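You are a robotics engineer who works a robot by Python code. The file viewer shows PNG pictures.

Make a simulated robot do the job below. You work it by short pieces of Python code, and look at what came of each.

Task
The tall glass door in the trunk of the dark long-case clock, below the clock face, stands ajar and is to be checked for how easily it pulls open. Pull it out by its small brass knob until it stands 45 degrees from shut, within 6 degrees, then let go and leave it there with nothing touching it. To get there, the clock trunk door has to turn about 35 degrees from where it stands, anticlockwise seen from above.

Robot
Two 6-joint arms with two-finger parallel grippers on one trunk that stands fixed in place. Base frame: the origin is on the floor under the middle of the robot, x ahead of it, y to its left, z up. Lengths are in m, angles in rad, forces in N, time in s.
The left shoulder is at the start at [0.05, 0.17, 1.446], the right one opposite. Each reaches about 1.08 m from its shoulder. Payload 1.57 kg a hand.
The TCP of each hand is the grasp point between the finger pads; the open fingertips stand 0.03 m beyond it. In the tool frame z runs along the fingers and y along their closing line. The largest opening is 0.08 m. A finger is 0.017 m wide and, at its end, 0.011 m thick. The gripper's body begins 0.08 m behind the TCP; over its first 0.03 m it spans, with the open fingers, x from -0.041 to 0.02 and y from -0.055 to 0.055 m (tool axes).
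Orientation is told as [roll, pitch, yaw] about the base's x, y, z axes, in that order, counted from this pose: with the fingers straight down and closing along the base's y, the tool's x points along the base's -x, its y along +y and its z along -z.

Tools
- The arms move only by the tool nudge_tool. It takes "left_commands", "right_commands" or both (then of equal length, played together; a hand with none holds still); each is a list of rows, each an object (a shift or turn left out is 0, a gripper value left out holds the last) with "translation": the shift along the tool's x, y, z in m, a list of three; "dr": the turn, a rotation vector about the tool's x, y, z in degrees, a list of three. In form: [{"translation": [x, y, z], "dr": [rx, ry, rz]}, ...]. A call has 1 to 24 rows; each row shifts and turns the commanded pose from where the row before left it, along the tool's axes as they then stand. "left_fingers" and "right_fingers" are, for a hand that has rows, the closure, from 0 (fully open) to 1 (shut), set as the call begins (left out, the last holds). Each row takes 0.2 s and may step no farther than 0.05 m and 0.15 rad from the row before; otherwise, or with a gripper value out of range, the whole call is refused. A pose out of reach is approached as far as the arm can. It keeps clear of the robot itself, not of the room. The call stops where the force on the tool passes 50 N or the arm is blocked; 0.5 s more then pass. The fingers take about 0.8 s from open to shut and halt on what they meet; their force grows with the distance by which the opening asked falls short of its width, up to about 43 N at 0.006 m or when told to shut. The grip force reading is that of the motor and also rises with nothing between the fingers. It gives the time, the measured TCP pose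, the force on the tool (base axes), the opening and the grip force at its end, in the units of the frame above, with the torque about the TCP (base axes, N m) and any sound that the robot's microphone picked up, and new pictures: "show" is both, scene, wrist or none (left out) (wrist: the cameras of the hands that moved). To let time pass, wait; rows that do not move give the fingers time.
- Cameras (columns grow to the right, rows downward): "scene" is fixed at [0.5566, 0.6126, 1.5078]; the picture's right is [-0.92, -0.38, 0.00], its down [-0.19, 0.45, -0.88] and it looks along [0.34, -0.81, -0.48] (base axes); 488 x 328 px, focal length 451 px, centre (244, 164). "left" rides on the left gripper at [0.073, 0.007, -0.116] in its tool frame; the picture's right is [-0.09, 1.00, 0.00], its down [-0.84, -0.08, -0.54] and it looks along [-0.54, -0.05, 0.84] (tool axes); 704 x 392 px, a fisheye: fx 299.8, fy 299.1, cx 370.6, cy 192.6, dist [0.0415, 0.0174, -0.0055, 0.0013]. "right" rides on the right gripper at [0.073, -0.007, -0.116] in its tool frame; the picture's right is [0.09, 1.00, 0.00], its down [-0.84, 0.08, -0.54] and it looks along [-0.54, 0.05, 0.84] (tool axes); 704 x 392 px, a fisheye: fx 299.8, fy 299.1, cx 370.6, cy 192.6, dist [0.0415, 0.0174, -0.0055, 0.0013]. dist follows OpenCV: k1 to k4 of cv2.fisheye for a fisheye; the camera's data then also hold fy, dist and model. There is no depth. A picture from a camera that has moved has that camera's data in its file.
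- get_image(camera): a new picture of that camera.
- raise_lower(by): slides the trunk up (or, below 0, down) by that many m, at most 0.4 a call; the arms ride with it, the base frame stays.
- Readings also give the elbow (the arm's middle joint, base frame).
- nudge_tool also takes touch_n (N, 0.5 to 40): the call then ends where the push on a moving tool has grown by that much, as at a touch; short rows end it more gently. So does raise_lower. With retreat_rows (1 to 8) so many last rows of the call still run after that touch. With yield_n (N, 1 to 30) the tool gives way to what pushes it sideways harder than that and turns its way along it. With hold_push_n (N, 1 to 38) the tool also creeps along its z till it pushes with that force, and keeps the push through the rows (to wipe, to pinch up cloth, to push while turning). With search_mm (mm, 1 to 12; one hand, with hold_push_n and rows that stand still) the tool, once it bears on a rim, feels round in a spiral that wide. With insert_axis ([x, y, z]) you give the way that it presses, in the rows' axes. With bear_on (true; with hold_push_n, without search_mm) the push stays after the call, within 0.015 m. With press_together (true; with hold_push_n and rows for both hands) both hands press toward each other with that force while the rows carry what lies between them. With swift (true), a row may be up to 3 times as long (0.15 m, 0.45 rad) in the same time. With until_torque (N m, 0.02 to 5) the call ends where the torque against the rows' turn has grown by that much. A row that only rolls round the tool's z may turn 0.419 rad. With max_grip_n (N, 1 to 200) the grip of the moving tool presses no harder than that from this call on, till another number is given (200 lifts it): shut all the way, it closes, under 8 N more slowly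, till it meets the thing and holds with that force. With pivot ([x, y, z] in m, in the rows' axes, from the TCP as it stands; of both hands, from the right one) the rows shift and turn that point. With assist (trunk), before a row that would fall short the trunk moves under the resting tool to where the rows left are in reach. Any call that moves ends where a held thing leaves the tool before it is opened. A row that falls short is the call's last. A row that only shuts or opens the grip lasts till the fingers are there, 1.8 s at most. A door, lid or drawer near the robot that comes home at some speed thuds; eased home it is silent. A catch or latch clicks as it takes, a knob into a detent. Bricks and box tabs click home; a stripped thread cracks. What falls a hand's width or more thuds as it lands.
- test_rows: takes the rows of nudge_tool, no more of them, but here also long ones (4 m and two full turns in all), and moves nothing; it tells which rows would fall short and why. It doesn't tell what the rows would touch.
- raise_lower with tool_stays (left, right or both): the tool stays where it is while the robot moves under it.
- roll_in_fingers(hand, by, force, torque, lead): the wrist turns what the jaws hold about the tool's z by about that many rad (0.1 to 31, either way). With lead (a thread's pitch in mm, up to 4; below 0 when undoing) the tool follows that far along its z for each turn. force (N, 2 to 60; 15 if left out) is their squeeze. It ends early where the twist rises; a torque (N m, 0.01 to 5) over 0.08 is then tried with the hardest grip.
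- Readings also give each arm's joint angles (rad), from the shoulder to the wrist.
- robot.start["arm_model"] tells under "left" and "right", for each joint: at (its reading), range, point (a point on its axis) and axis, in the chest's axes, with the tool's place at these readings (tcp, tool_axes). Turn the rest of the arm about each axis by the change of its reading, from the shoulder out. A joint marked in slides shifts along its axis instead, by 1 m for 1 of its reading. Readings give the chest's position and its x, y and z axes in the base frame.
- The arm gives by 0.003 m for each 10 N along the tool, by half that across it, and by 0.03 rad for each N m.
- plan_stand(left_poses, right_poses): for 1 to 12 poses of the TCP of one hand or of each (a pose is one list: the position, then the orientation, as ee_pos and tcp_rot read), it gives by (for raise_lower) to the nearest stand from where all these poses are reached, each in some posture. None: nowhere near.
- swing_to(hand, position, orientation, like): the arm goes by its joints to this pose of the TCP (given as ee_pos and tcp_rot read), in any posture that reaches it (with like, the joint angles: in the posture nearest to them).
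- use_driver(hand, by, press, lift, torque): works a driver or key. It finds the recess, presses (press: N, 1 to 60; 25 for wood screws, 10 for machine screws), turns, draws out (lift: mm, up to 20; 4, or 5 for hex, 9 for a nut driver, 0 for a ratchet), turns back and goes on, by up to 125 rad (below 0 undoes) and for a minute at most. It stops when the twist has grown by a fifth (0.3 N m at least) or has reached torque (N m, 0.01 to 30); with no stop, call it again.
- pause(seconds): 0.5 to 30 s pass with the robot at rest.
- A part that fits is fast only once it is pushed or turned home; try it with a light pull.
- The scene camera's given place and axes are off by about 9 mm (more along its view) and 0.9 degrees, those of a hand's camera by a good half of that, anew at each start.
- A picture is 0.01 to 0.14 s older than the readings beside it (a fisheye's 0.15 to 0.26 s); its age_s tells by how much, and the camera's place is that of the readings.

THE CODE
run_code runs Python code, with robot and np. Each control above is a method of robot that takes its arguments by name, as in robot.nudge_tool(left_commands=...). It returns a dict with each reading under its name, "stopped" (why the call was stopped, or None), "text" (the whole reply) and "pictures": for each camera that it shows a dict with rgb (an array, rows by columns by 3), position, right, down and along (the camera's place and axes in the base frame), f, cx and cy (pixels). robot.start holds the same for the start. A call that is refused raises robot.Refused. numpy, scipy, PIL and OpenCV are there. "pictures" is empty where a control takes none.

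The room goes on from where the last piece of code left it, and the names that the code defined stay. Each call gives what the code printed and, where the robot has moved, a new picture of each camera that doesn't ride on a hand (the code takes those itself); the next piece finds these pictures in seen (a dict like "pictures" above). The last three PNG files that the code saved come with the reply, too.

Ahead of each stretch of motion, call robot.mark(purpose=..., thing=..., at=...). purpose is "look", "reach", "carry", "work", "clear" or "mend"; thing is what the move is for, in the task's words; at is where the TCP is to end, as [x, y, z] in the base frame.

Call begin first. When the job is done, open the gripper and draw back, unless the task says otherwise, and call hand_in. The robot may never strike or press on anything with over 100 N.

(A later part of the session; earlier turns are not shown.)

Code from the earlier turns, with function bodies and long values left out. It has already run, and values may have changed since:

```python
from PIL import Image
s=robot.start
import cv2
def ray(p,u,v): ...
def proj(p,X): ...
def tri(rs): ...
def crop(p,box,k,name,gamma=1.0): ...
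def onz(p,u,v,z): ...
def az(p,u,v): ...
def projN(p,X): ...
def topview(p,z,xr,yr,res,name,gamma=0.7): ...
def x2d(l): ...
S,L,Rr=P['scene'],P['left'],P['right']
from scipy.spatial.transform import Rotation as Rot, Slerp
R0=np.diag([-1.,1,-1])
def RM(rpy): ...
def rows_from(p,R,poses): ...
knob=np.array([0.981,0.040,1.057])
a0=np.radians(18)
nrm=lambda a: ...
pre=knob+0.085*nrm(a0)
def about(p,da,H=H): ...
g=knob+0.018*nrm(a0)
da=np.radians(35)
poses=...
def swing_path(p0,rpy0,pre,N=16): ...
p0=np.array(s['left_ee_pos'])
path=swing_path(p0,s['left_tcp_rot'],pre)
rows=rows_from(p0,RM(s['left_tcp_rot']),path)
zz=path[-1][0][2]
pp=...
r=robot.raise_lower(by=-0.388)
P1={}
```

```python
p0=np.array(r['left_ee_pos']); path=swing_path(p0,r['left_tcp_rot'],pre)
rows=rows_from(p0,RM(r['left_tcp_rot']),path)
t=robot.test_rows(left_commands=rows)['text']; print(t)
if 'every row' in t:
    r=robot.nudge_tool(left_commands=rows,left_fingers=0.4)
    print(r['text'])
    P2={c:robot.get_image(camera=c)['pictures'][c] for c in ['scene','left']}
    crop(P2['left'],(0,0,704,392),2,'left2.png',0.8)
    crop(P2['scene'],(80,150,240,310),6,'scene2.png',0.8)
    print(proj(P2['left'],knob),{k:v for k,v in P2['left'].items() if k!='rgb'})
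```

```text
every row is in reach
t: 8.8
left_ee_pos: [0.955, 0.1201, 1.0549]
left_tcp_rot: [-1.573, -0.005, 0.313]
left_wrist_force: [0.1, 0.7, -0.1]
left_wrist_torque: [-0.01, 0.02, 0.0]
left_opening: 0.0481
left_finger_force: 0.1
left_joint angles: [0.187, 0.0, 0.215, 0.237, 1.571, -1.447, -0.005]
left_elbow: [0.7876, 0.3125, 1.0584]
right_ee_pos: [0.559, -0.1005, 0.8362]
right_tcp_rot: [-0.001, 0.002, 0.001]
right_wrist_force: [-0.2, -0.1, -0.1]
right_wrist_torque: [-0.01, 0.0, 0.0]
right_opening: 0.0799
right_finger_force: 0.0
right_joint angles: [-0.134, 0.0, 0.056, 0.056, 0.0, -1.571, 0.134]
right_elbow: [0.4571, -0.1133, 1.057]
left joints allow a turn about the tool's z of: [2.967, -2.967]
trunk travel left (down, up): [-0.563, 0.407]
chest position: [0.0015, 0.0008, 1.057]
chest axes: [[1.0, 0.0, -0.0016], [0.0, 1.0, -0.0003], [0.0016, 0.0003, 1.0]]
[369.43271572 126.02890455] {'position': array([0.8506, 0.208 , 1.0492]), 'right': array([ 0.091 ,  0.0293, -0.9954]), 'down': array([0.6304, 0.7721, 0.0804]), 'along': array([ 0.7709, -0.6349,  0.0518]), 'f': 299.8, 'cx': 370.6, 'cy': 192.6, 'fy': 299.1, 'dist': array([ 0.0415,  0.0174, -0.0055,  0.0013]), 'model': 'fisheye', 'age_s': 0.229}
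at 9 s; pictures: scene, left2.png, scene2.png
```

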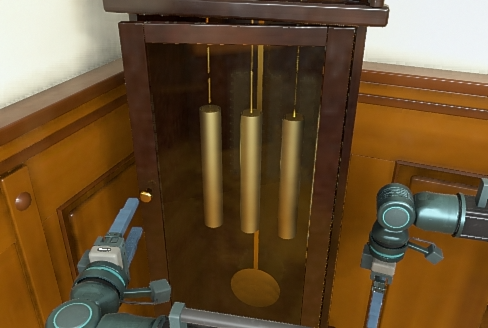

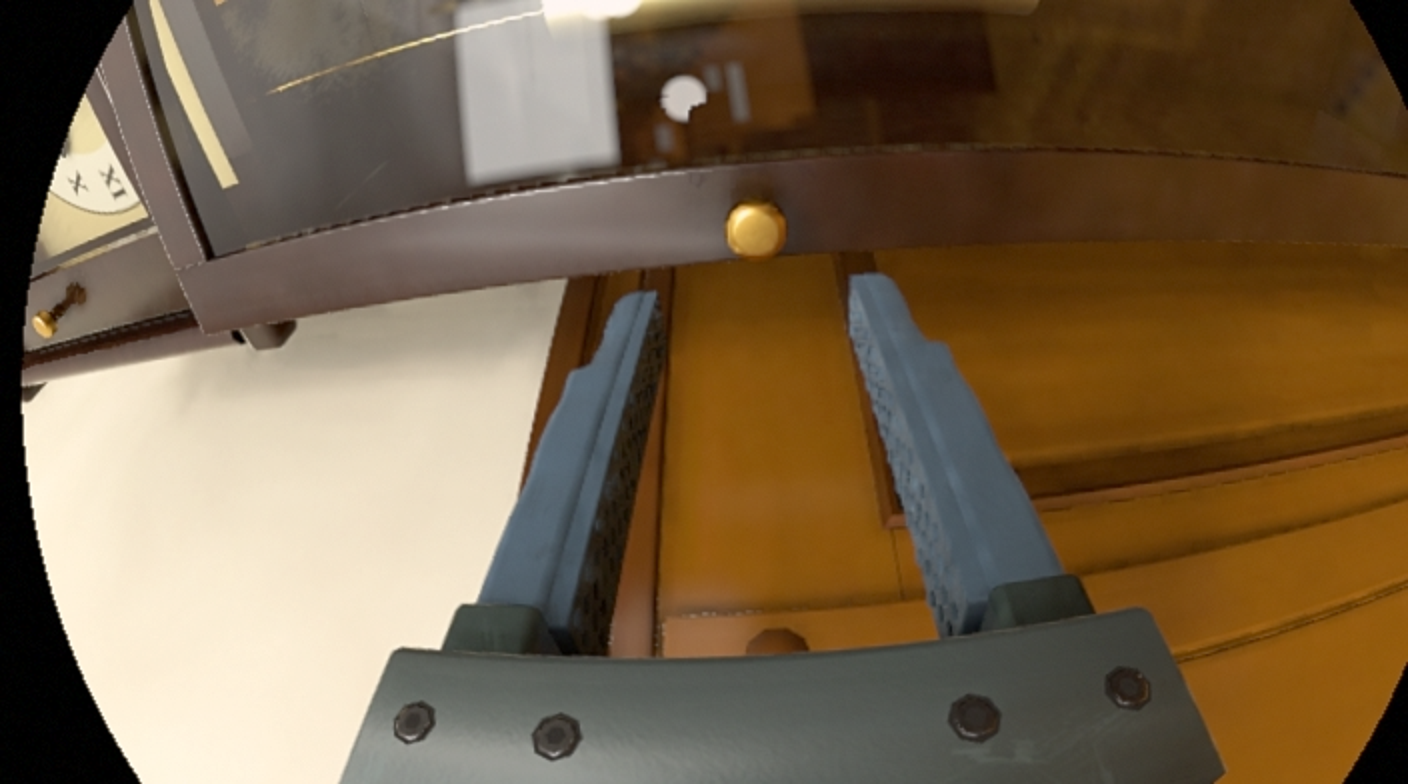

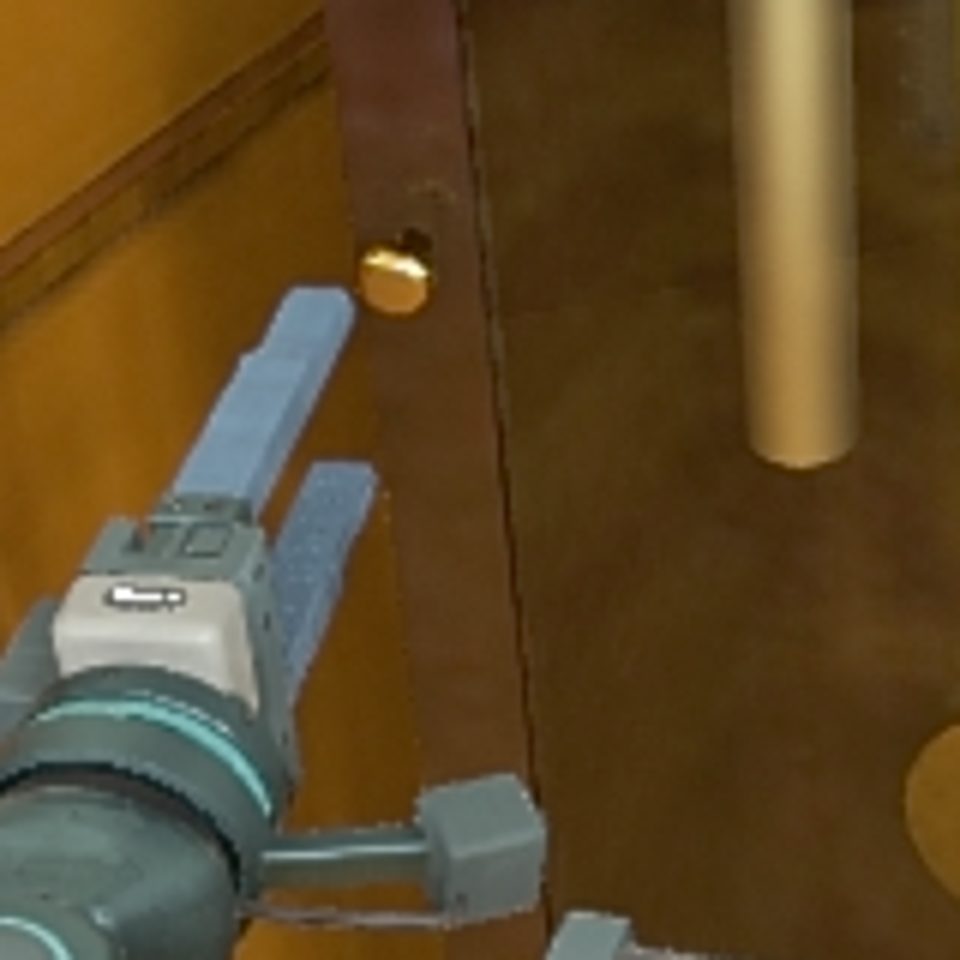

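```python
L2,S2=P2['left'],P2['scene']
r2=r
print(tri([ray(S,145.5,196),ray(L,284,246),ray(Rr,424,341),ray(L2,378,114.5)]))
print(tri([ray(L,284,246),ray(L2,378,114.5)]))
print(tri([ray(Rr,424,341),ray(L2,378,114.5)]))
def overlay(p,pts,box,k,name,gamma=0.8):
    a=(255*(p['rgb']/255.)**gamma).astype(np.uint8)
    im=Image.fromarray(a).crop(box); a=np.array(im.resize((im.width*k,im.height*k),Image.BICUBIC))
    for X in pts:
        u,v=proj(p,X); cv2.circle(a,(int((u+.5-box[0])*k),int((v+.5-box[1])*k)),3,(255,0,0),-1)
    Image.fromarray(a).save(name)
def tips(r,h='left'):
    p=np.array(r[h+'_ee_pos']);R=RM(r[h+'_tcp_rot']);o=r[h+'_opening']/2
    return [p+R@np.array([x,y,0.03]) for x in(-.0085,.0085) for y in(-o,o)]
overlay(L2,tips(r),(290,85,470,205),7,'a.png')
overlay(S2,tips(r),(110,175,170,245),14,'b.png')
overlay(L,tips(s),(260,115,500,265),5,'c.png')
```

```text
(array([0.98284566, 0.03716557, 1.05551132]), [np.float64(0.008020656013958946), np.float64(0.0038845069532178153), np.float64(0.005771853172303567), np.float64(0.009063003150133465)])
(array([0.97871179, 0.03427478, 1.05135723]), [np.float64(0.0025977165861585066), np.float64(0.0025977165861583106)])
(array([0.97866253, 0.03623597, 1.05634813]), [np.float64(0.006980850983640925), np.float64(0.006980850983641223)])
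at 9 s; pictures: a.png, b.png, c.png
```

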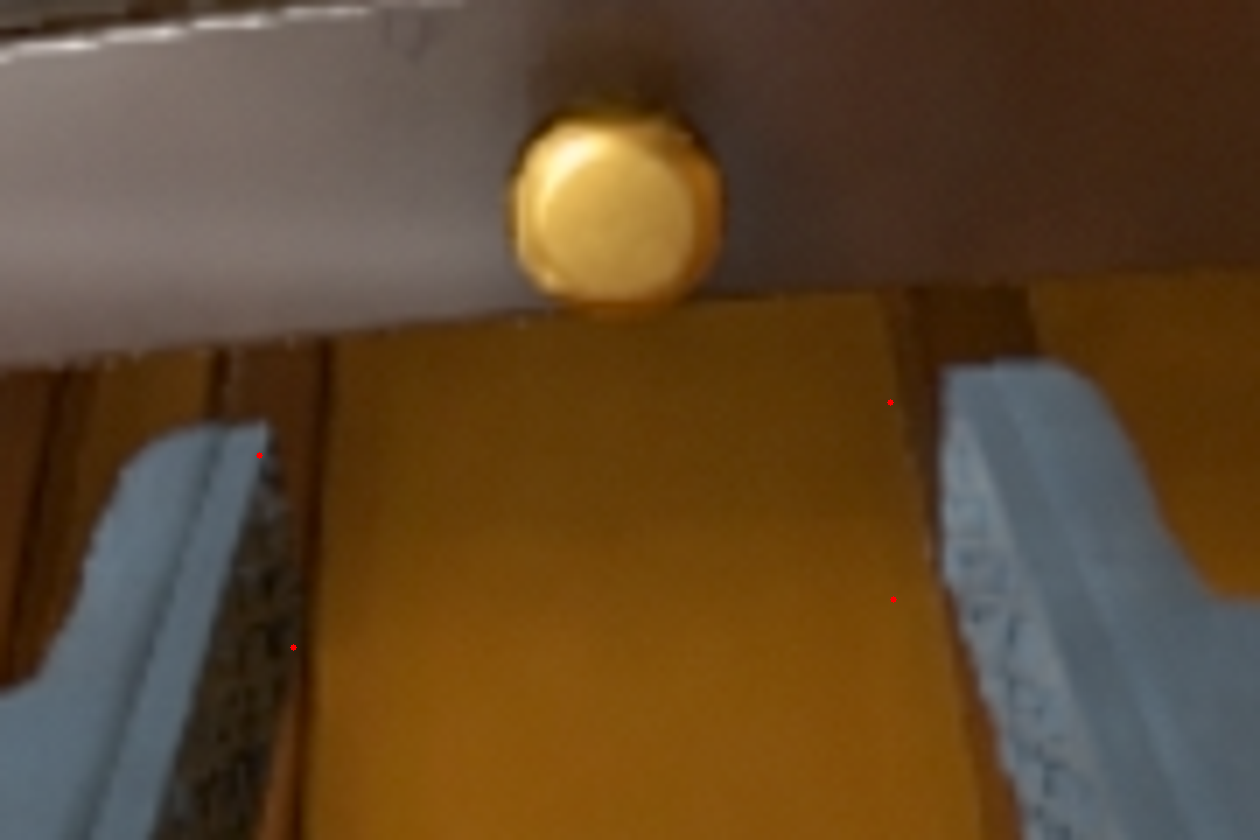

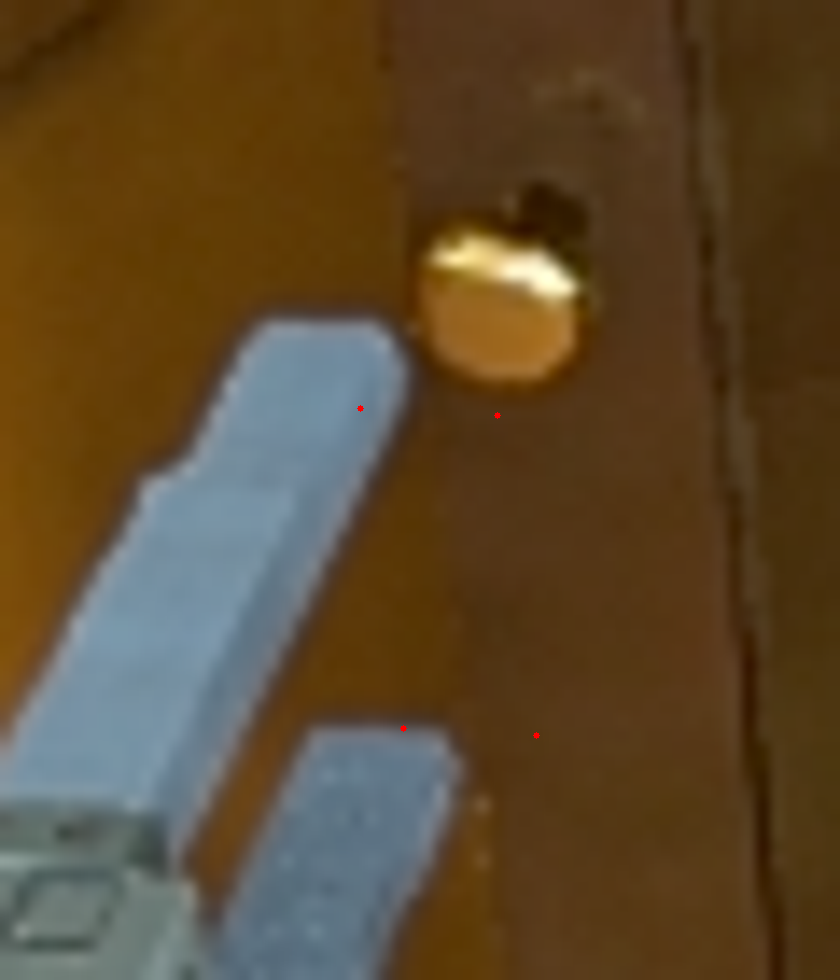

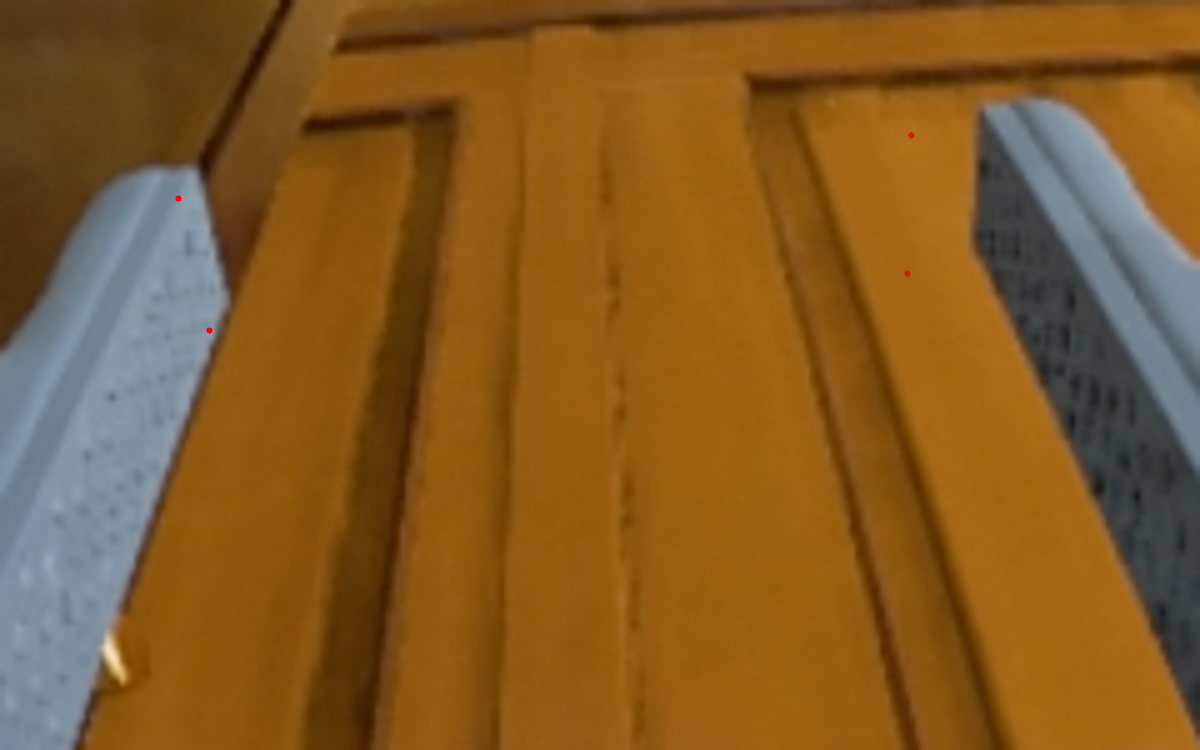

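```python
from scipy.optimize import least_squares
def corr(p,e):
    q=dict(p); A=np.stack([p['right'],p['down'],p['along']],1)
    q['position']=p['position']+A@e[:3]; B=A@Rot.from_rotvec(e[3:]).as_matrix()
    q['right'],q['down'],q['along']=B.T; return q
# floor matches
def floorimg(p,res=0.002):
    xs=np.arange(1.12,0.4,-res); ys=np.arange(1.0,0.02,-res)
    Y,X=np.meshgrid(ys,xs); G=np.stack([X,Y,0*X],-1); u,v=projN(p,G)
    a=cv2.remap(p['rgb'],u.astype(np.float32),v.astype(np.float32),cv2.INTER_CUBIC)
    ok=(u>3)&(u<660)&(v>3)&(a[...,0]>a[...,2])
    gI=a[...,1].astype(np.float32); gI=cv2.GaussianBlur(gI,(0,0),1.2)-cv2.GaussianBlur(gI,(0,0),8)
    return gI,ok,G
views=[('l',L),('l',P1['left']),('r',Rr),('r',P1['right'])]
F=[floorimg(p) for _,p in views]; fl=[]
for i in range(45,300,45):
  for j in range(45,440,55):
    w=28;m=14
    if not all(f[1][i-w-m:i+w+m,j-w-m:j+w+m].all() for f in F): continue
    T=F[1][0][i-w:i+w,j-w:j+w]; obs=[]
    for (c,p),f in zip(views,F):
        M=cv2.matchTemplate(f[0][i-w-m:i+w+m,j-w-m:j+w+m],T,cv2.TM_CCOEFF_NORMED); _,mx,_,lc=cv2.minMaxLoc(M)
        if mx>0.6: obs.append((c,p,proj(p,f[2][i+lc[1]-m,j+lc[0]-m])))
    if len(obs)==4: fl.append((F[1][2][i,j],obs))
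print(len(fl))
def tp(r,h,x,y,z): return np.array(r[h+'_ee_pos'])+RM(r[h+'_tcp_rot'])@np.array([x,y,z])
kobs=[('s',S,(145.3,196.0)),('l',L,(283.8,245.5)),('r',Rr,(423.8,341)),('l',L2,(377.5,114.5))]
def resid(x):
    E={'s':x[:6],'l':x[6:12],'r':x[12:18]}; K=x[18:21]; tz=x[21]; ex=x[22]; o=[]
    o+=list(E['s']/[.006,.006,.01,.01,.01,.01])
    for c in 'lr': o+=list(E[c]/[.0035,.0035,.006,.006,.006,.006])
    o+=[(tz-.03)/.004,ex/.001]
    def ob(c,p,X,uv,sg=1.): o.extend((proj(corr(p,E[c]),X)-uv)/sg)
    for c,p,uv in kobs: ob(c,p,K,uv,1.2)
    for rr,p,l in [(r2,L2,[(327.6,144.8),(332.5,172.4),(424.2,137.1),(424.1,165.9)]),(s,L,[(299.1,147.7),(305.3,174.5),(455.7,135.5),(454.3,163.9)])]:
        h=rr['left_opening']/2+ex
        for (a,b),uv in zip([(1,-1),(-1,-1),(1,1),(-1,1)],l): ob('l',p,tp(rr,'left',a*.0083,b*h,tz),uv,1.5)
    h=.04+ex
    for (a,b),uv in zip([(1,-1),(-1,-1),(1,1),(-1,1)],[(297,147.5),(298,176),(451,161),(445.3,187)]): ob('r',Rr,tp(s,'right',a*.0083,b*h,tz),uv,1.5)
    ob('s',S2,tp(r2,'left',0,.024+ex,tz),(136.7,226.7))
    ob('s',S,tp(s,'left',0,.045,tz),(185,209),1.5);ob('s',S,tp(s,'left',0,-.042,tz),(217,173.5),1.5);ob('s',S,tp(s,'right',0,.045,tz),(408,147.5),1.5)
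    ob('r',Rr,tp(s,'left',0,-.045,tz),(598,349),1e3)
    for i,(X,obs) in enumerate(fl):
        for c,p,uv in obs: ob(c,p,np.r_[x[23+2*i:25+2*i],0],uv,1.5)
    return np.array(o)
x0=np.r_[np.zeros(18),knob,.03,0,np.ravel([f[0][:2] for f in fl])]
sol=least_squares(resid,x0,x_scale=0.01); x=sol.x
np.set_printoptions(precision=4,suppress=True)
print(x[:18].reshape(3,6),x[18:23]); print(np.round(sol.fun[:64],1))
C=np.linalg.inv(sol.jac.T@sol.jac); print(np.sqrt(np.diag(C))[18:23])
Rt=RM(r2['left_tcp_rot']); print('knob in tool',Rt.T@(x[18:21]-r2['left_ee_pos']))
E={'s':x[:6],'l':x[6:12],'r':x[12:18]}
Sc,Lc,Rc,L2c=corr(S,E['s']),corr(L,E['l']),corr(Rr,E['r']),corr(L2,E['l'])
print('hinge front',x2d([(Sc,342,140),(Rc,372.5,320)]),x2d([(Lc,140,14),(Rc,372.5,320)]))
print('free front',x2d([(Sc,137.8,185),(Rc,411.5,330)]),x2d([(L2c,400,126.5),(Rc,411.5,330)]))
print('diam',31/300*np.linalg.norm(x[18:21]-L2c['position']))
```

```text
19
[[-0.0008 -0.0028  0.0138 -0.0054  0.0093 -0.003 ]
 [-0.0033  0.0011  0.0059 -0.0084 -0.0002 -0.0025]
 [-0.0021 -0.0042  0.0049  0.0017 -0.0064  0.001 ]] [0.9819 0.0332 1.0546 0.0297 0.0009]
[-0.1 -0.5  1.4 -0.5  0.9 -0.3 -1.   0.3  1.  -1.4 -0.  -0.4 -0.6 -1.2
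  0.8  0.3 -1.1  0.2 -0.1  0.9  0.6 -0.1 -0.5 -0.2  0.3  0.2  0.1  0.4
  1.5 -0.5  1.4 -0.3  1.8 -0.5  1.8 -0.7 -1.4  0.7 -1.4  0.8 -2.1  0.4
 -2.   0.1  0.1  0.3  0.1 -0.3  0.1 -0.2 -0.4 -0.1  0.5  0.7 -0.2 -1.
 -0.8 -0.  -0.2  0.3 -0.1  0.  -0.1  0.2]
[0.0017 0.0017 0.0008 0.0015 0.0005]
knob in tool [0.0012 0.0005 0.0909]
hinge front [ 0.6648 -0.0925] [ 0.6649 -0.0925]
free front [1.0086 0.0178] [1.0067 0.0173]
diam 0.022037079185153862
at 9 s; pictures: none, as the robot has not moved
```

```python
knob=x[18:21].copy(); a0=np.radians(17.9)
g=knob+0.017*nrm(a0)
robot.mark(purpose='reach',thing='small brass knob of the clock trunk door',at=[float(v) for v in g])
d=Rt.T@(g-r2['left_ee_pos']); print(d)
rows=[{'translation':(d*w).tolist()} for w in (0.16,0.26,0.26,0.19,0.09,0.04)]
r=robot.nudge_tool(left_commands=rows,left_fingers=0.5); r3=r
print(r['text'])
P3={c:robot.get_image(camera=c)['pictures'][c] for c in ['scene','left']}
L3c=corr(P3['left'],E['l']);S3c=corr(P3['scene'],E['s'])
overlay(L3c,tips(r)+[knob],(290,100,470,240),6,'a.png')
overlay(S3c,tips(r)+[knob],(110,160,180,240),12,'b.png')
```

```text
[0.0012 0.0004 0.0739]
t: 11.0
left_ee_pos: [0.9746, 0.0506, 1.0557]
left_tcp_rot: [-1.574, -0.003, 0.313]
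left_wrist_force: [-0.9, 0.4, -0.4]
left_wrist_torque: [0.01, 0.01, 0.01]
left_opening: 0.0399
left_finger_force: 0.0
left_joint angles: [0.105, 0.0, 0.223, 0.237, 1.573, -1.363, -0.003]
left_elbow: [0.8042, 0.2494, 1.0579]
right_ee_pos: [0.559, -0.1006, 0.8362]
right_tcp_rot: [-0.001, 0.002, 0.001]
right_wrist_force: [0.5, -0.3, 0.7]
right_wrist_torque: [0.0, -0.02, 0.04]
right_opening: 0.0799
right_finger_force: 0.0
right_joint angles: [-0.134, 0.0, 0.056, 0.056, 0.0, -1.571, 0.134]
right_elbow: [0.4571, -0.1133, 1.057]
left joints allow a turn about the tool's z of: [2.967, -2.967]
trunk travel left (down, up): [-0.563, 0.407]
chest position: [0.0015, 0.0007, 1.057]
chest axes: [[1.0, 0.0, -0.0016], [0.0, 1.0, -0.0002], [0.0016, 0.0002, 1.0]]
at 11 s; pictures: scene, a.png, b.png
```

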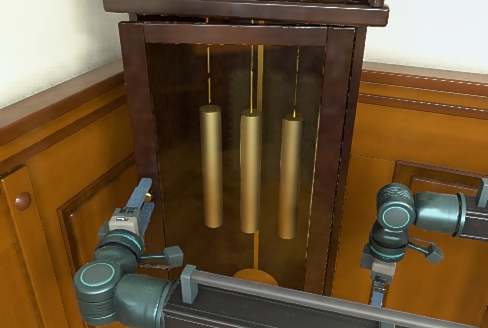

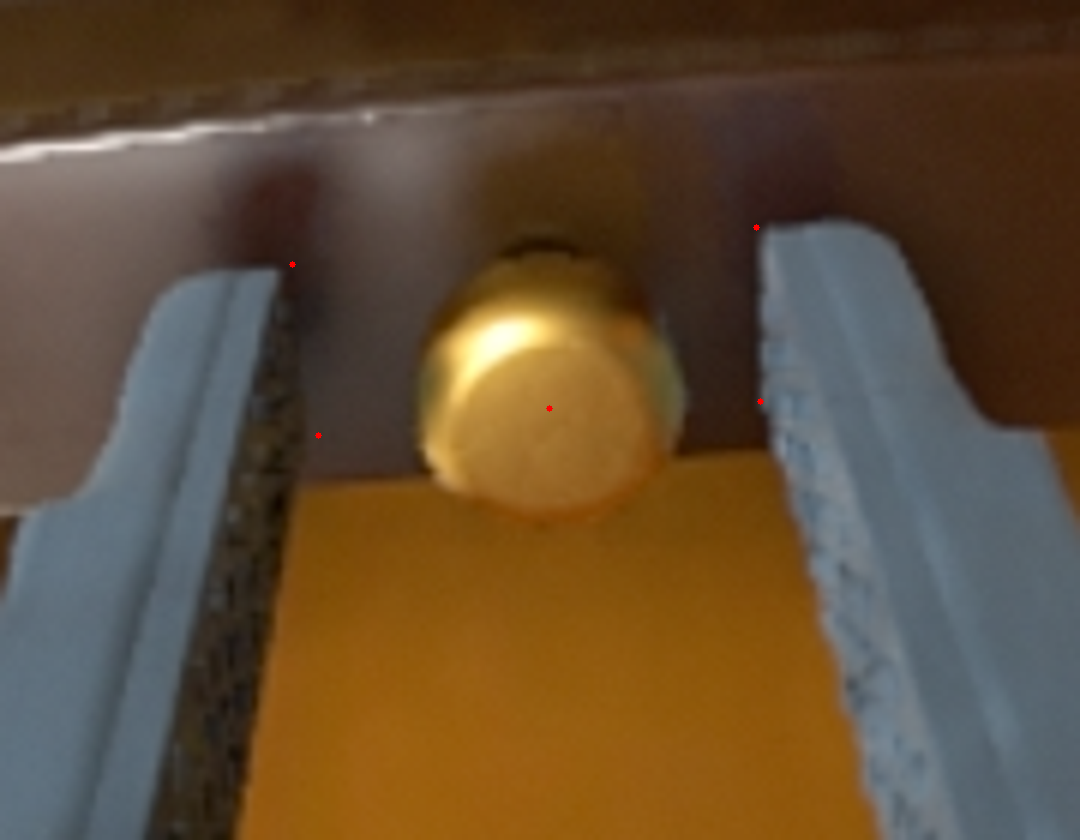

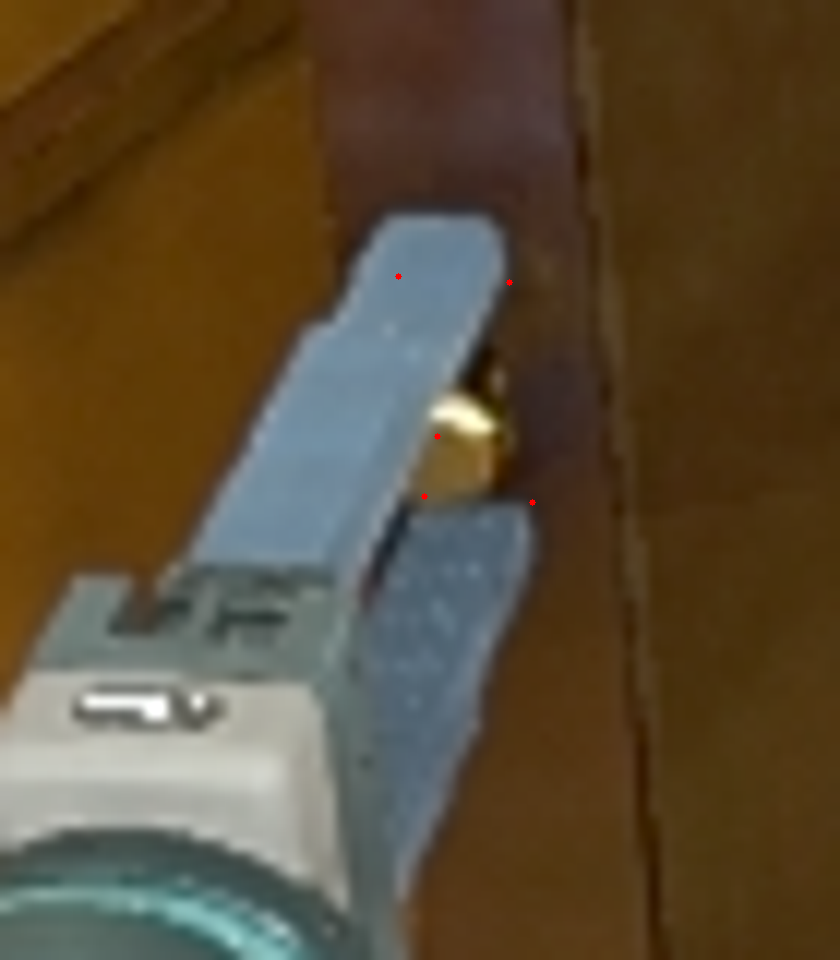

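```python
r=robot.nudge_tool(left_commands=[{'translation':[0,0,0]}],left_fingers=1.0,max_grip_n=22); r4=r
print(r['text'])
P4={c:robot.get_image(camera=c)['pictures'][c] for c in ['scene','left','right']}
crop(P4['left'],(0,0,704,392),2,'a.png',0.8)
crop(P4['left'],(290,100,470,240),6,'b.png',0.8)
crop(P4['right'],(320,90,430,350),5,'c.png',0.55)
R4c=corr(P4['right'],E['r'])
for u in (341,346,350,356,373): print(u,az(R4c,u,330))
print(R4c['position'])
```

```text
t: 12.5
left_ee_pos: [0.9748, 0.049, 1.0534]
left_tcp_rot: [-1.568, 0.001, 0.313]
left_wrist_force: [-1.5, -0.9, -3.4]
left_mean force: [-0.57, -0.43, -0.94]
left_wrist_torque: [0.14, 0.04, 0.03]
left_opening: 0.0217
left_finger_force: 20.7
left_joint angles: [0.105, 0.0, 0.223, 0.237, 1.567, -1.365, 0.0]
left_elbow: [0.8042, 0.2494, 1.0579]
right_ee_pos: [0.5599, -0.1017, 0.8352]
right_tcp_rot: [-0.001, 0.002, 0.001]
right_wrist_force: [0.9, 0.5, 0.6]
right_mean force: [-0.03, 0.26, -0.11]
right_wrist_torque: [-0.01, 0.01, 0.01]
right_opening: 0.0799
right_finger_force: 0.1
right_joint angles: [-0.134, 0.0, 0.056, 0.056, 0.0, -1.571, 0.134]
right_elbow: [0.4571, -0.1133, 1.057]
left joints allow a turn about the tool's z of: [2.967, -2.967]
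trunk travel left (down, up): [-0.563, 0.407]
chest position: [0.0024, -0.0, 1.0572]
chest axes: [[1.0, 0.0, -0.0024], [0.0, 1.0, -0.0002], [0.0024, 0.0002, 1.0]]
341 -1.5234597908914933
346 -0.460319765072265
350 0.39186955176750915
356 1.672445361889811
373 5.309662396311617
[ 0.4869 -0.1095  0.9459]
at 13 s; pictures: scene, a.png, b.png, c.png
```

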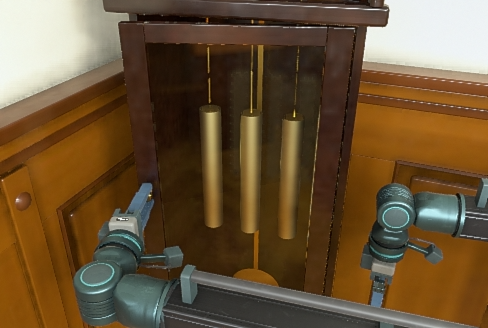

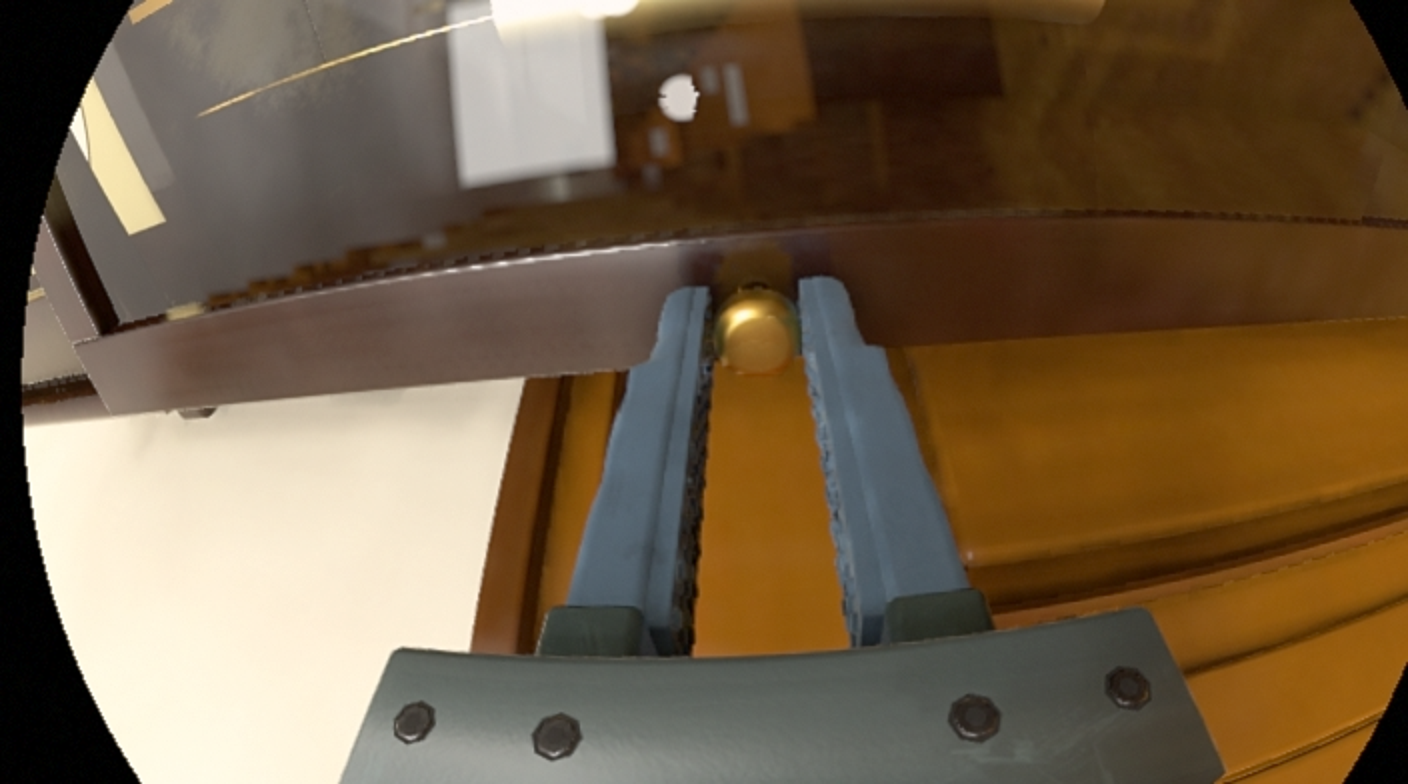

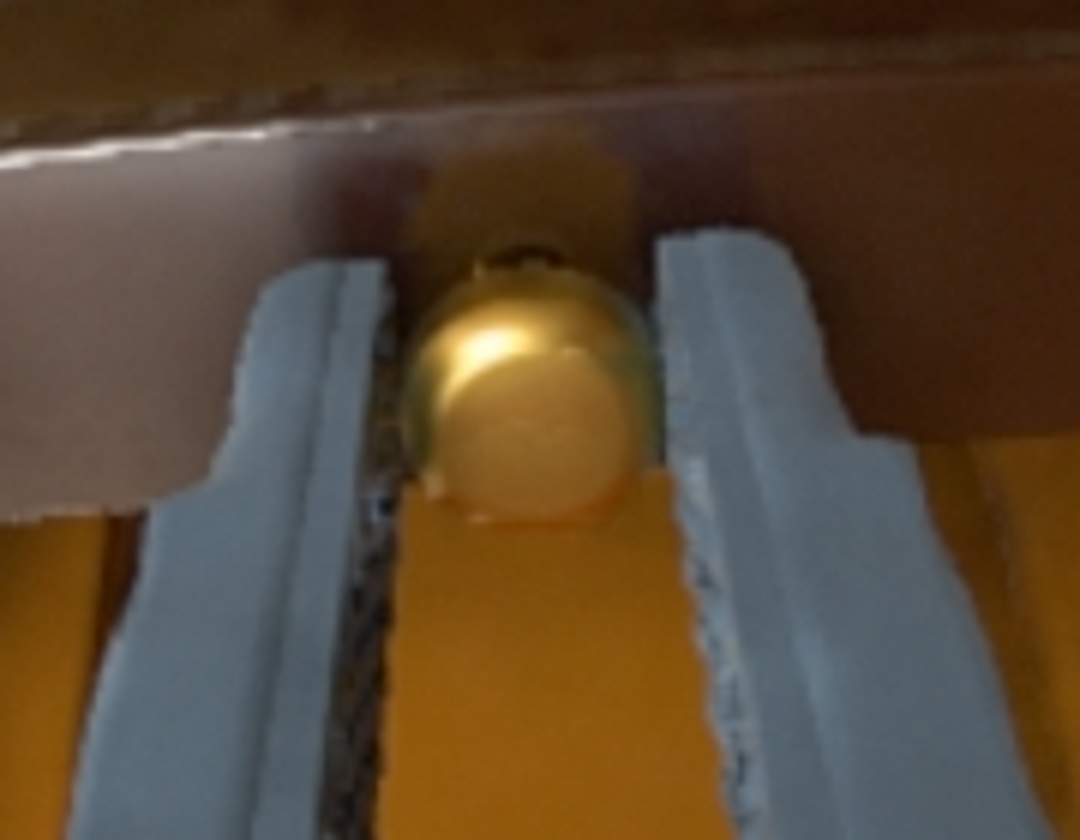

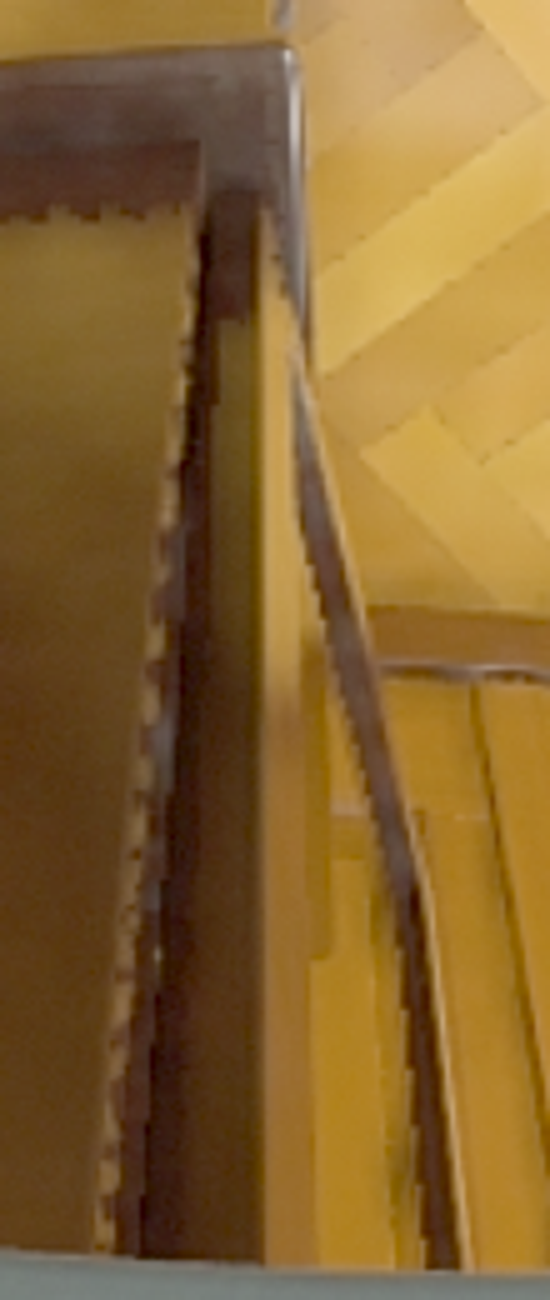

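```python
H=np.array([0.665,-0.096,0]); da=np.radians(35)
p0=np.array([0.9748,0.0495,1.0545]); Rs=RM([-np.pi/2,0,0.313]); N=20; path=[]
for i in range(1,N+1):
    t=i/N; s_=0.35*t+0.65*(3*t*t-2*t**3)
    path.append((about(p0,da*s_,H),Rot.from_euler('z',da*s_).as_matrix()@Rs))
rows=rows_from(p0,Rs,path)
t=robot.test_rows(left_commands=rows)['text']; print(t,path[-1][0])
if 'every row' in t:
    robot.mark(purpose='work',thing='clock trunk door, pulled by its small brass knob',at=[float(v) for v in path[-1][0]])
    r=robot.nudge_tool(left_commands=rows,yield_n=6); r5=r
    print(r['text'])
    P5={c:robot.get_image(camera=c)['pictures'][c] for c in ['scene','left','right']}
    crop(P5['left'],(0,0,704,392),2,'a.png',0.8)
    crop(P5['right'],(0,0,704,392),2,'b.png',0.8)
    crop(P5['scene'],(0,0,488,328),3,'c.png',0.8)
```

```text
every row is in reach [0.8353 0.2009 1.0545]
t: 17.0
left_ee_pos: [0.8357, 0.204, 1.054]
left_tcp_rot: [-1.566, 0.001, 0.93]
left_wrist_force: [2.1, 3.5, -3.4]
left_wrist_torque: [0.09, 0.22, 0.16]
left_opening: 0.0217
left_finger_force: 21.1
left_joint angles: [0.264, 0.0, 0.108, 0.122, 1.566, -0.908, 0.0]
left_elbow: [0.5606, 0.3101, 1.0594]
right_ee_pos: [0.5596, -0.0996, 0.8365]
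right_tcp_rot: [-0.003, 0.003, 0.001]
right_wrist_force: [-1.1, -0.7, -0.3]
right_wrist_torque: [-0.02, 0.0, -0.03]
right_opening: 0.0799
right_finger_force: 0.0
right_joint angles: [-0.134, 0.0, 0.056, 0.056, 0.0, -1.571, 0.134]
right_elbow: [0.458, -0.1143, 1.0588]
left joints allow a turn about the tool's z of: [2.967, -2.967]
trunk travel left (down, up): [-0.563, 0.407]
chest position: [0.0026, 0.0005, 1.0555]
chest axes: [[1.0, 0.0, -0.0024], [0.0, 1.0, -0.0008], [0.0024, 0.0008, 1.0]]
at 17 s; pictures: scene, a.png, b.png, c.png
```

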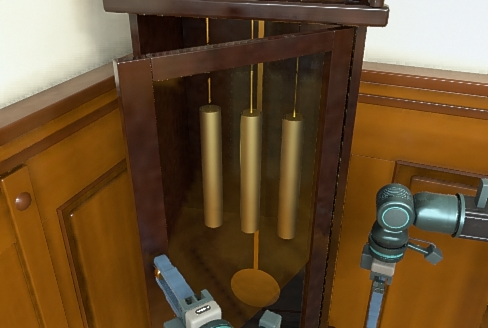

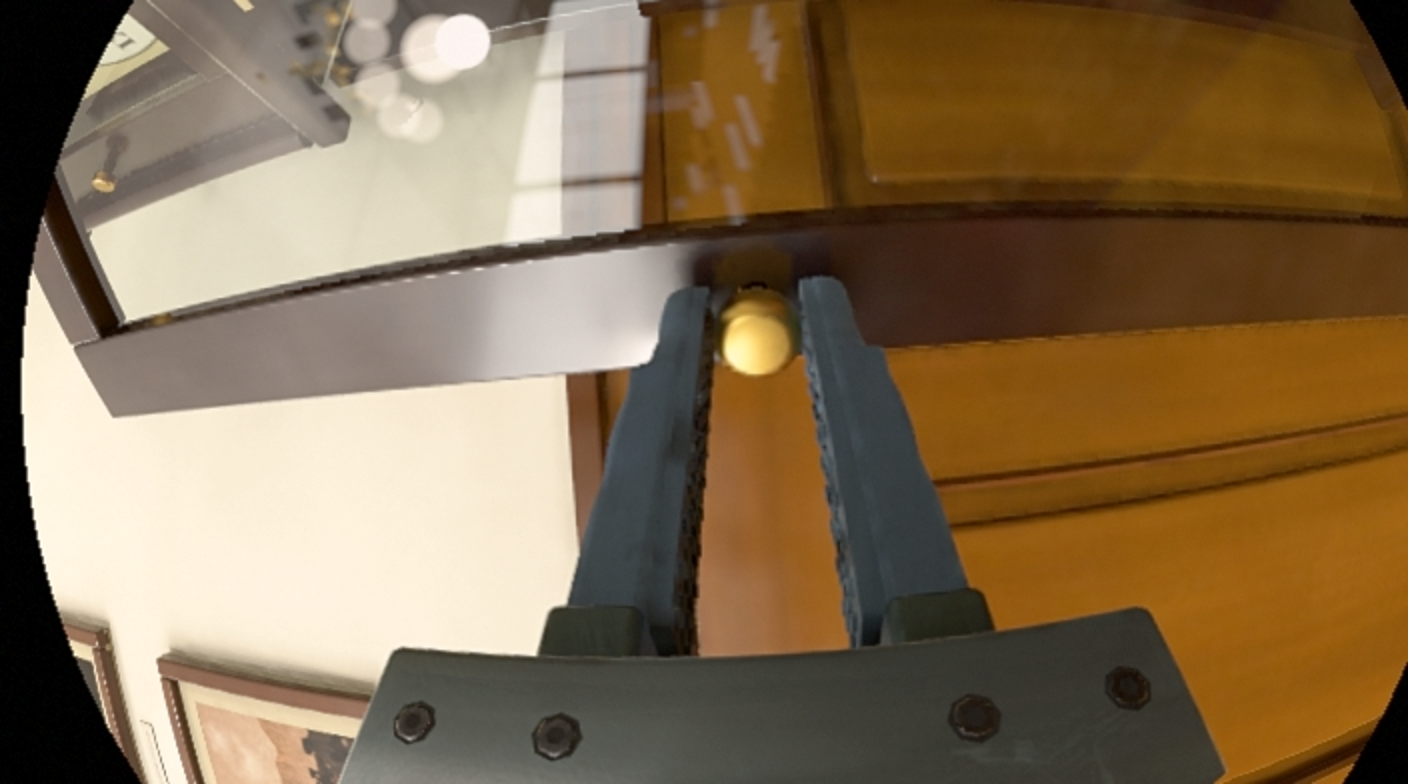

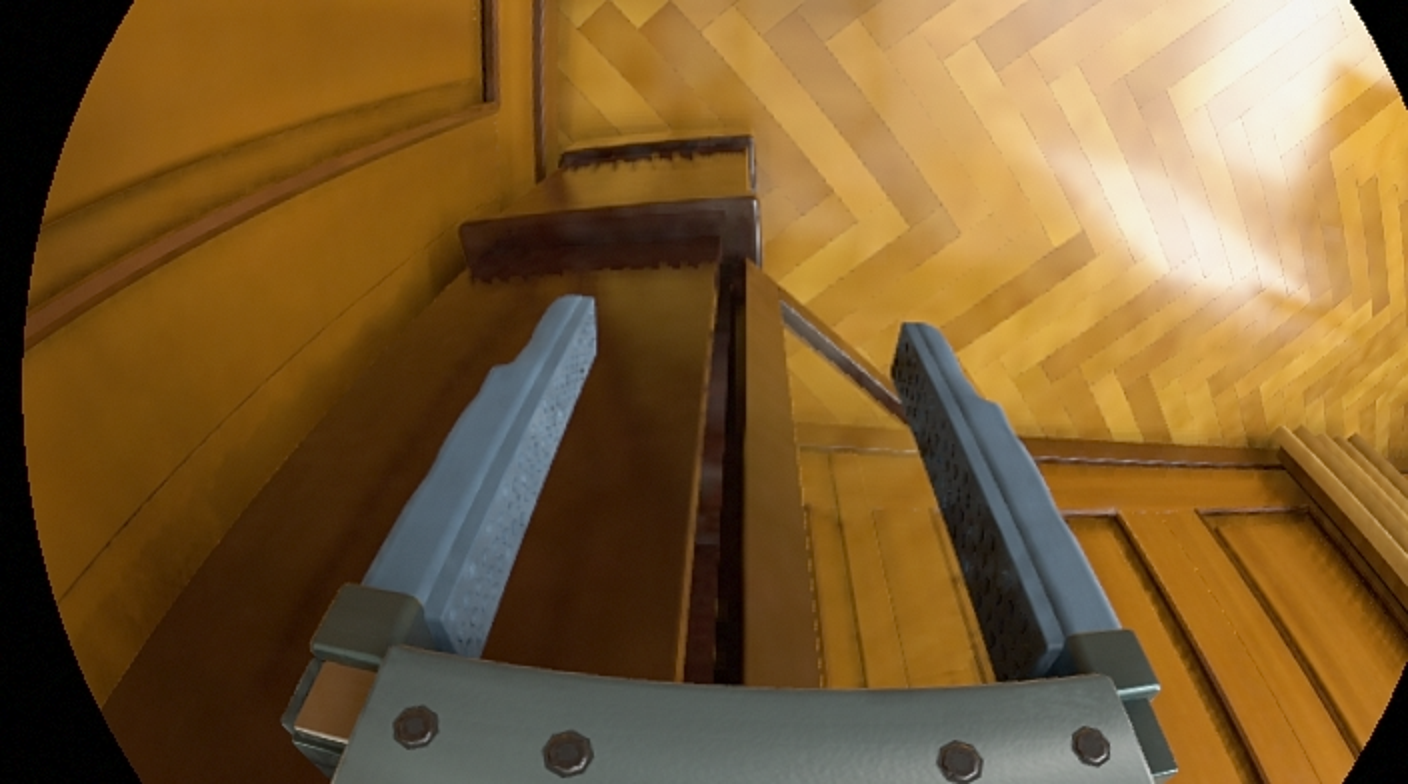

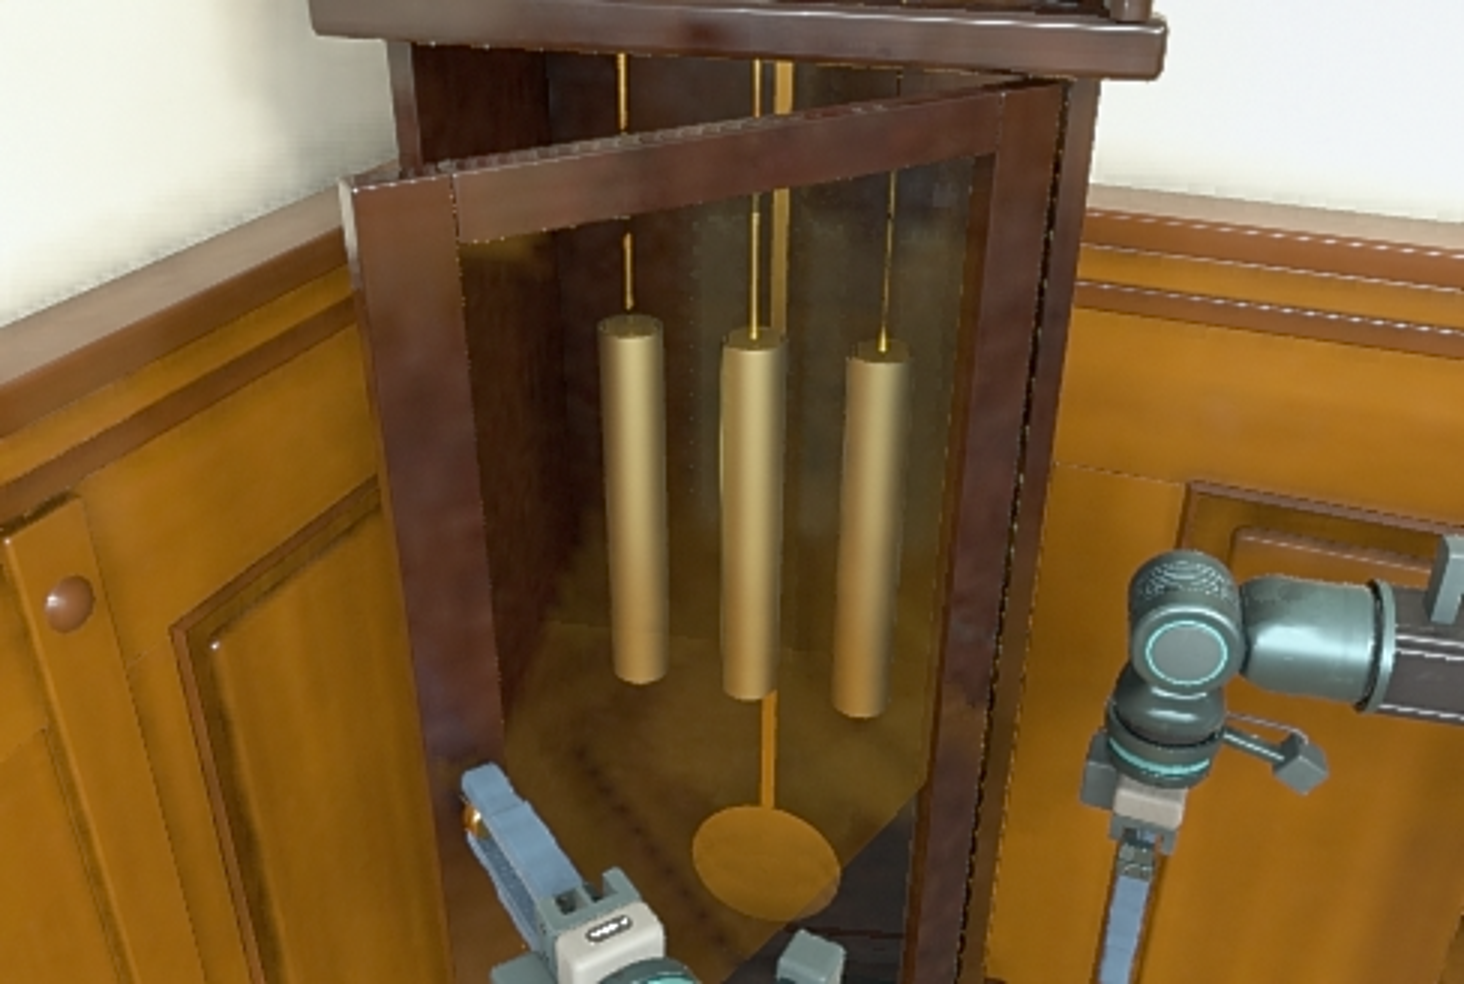

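```python
def ang(p,a,b,z):
    A,B=onz(p,*a,z),onz(p,*b,z); return np.degrees(np.arctan2(*(B-A)[[1,0]]))
S5=corr(P5['scene'],E['s']);R5=corr(P5['right'],E['r']);L1=corr(P1['left'],E['l'])
print('door: scene',ang(S5,(353.5,27.5),(118,61.5),1.36),'right',ang(R5,(373,129),(446,190),0.5))
print('case: right side',ang(R5,(231,110.5),(377,98),0.45)-90,'left front',ang(L1,(274,1),(316,137),0.1))
print('turned by hand',np.degrees(r5['left_tcp_rot'][2]-r4['left_tcp_rot'][2]))
print('force in tool',RM(r5['left_tcp_rot']).T@r5['left_wrist_force'])
```

```text
door: scene 53.043555171946366 right 54.19272027647576
case: right side 7.8208252758670085 left front 7.242522004336234
turned by hand 35.35149595957179
force in tool [-4.0645  3.3979 -0.3927]
at 17 s; pictures: none, as the robot has not moved
```

```python
end=np.array(r5['left_ee_pos'])-0.10*RM(r5['left_tcp_rot'])[:,2]
rows=[{'translation':[0,0,-d]} for d in (0.01,0.02,0.025,0.025,0.015,0.005)]
t=robot.test_rows(left_commands=rows)['text']; print(t)
robot.mark(purpose='clear',thing='small brass knob of the clock trunk door',at=[float(v) for v in end])
r=robot.nudge_tool(left_commands=[{'translation':[0,0,0]}],left_fingers=0.0)
print(r['left_opening'],r['stopped'])
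if r['left_opening']>0.04 and 'every row' in t:
    r=robot.nudge_tool(left_commands=rows); print(r['text'])
P6={c:robot.get_image(camera=c)['pictures'][c] for c in ['scene','left','right']}
crop(P6['left'],(0,0,704,392),2,'a.png',0.8)
crop(P6['right'],(0,0,704,392),2,'b.png',0.8)
crop(P6['scene'],(0,0,488,328),3,'c.png',0.8)
```

```text
every row is in reach
0.0798 None
t: 19.9
left_ee_pos: [0.7545, 0.2627, 1.0562]
left_tcp_rot: [-1.572, -0.004, 0.922]
left_wrist_force: [0.5, 0.2, 0.6]
left_wrist_torque: [0.0, -0.02, 0.01]
left_opening: 0.0798
left_finger_force: 0.1
left_joint angles: [0.401, 0.0, 0.08, 0.094, 1.571, -1.051, -0.005]
left_elbow: [0.4878, 0.3566, 1.0583]
right_ee_pos: [0.5602, -0.1018, 0.8375]
right_tcp_rot: [-0.001, 0.002, 0.001]
right_wrist_force: [-0.3, 0.2, -0.7]
right_wrist_torque: [-0.03, 0.05, 0.01]
right_opening: 0.0799
right_finger_force: 0.1
right_joint angles: [-0.134, 0.0, 0.058, 0.058, 0.0, -1.573, 0.134]
right_elbow: [0.4632, -0.1135, 1.0584]
left joints allow a turn about the tool's z of: [2.967, -2.967]
trunk travel left (down, up): [-0.563, 0.407]
chest position: [0.0016, 0.0004, 1.0564]
chest axes: [[1.0, -0.0001, -0.0011], [0.0001, 1.0, -0.0004], [0.0011, 0.0004, 1.0]]
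at 20 s; pictures: scene, a.png, b.png, c.png
```

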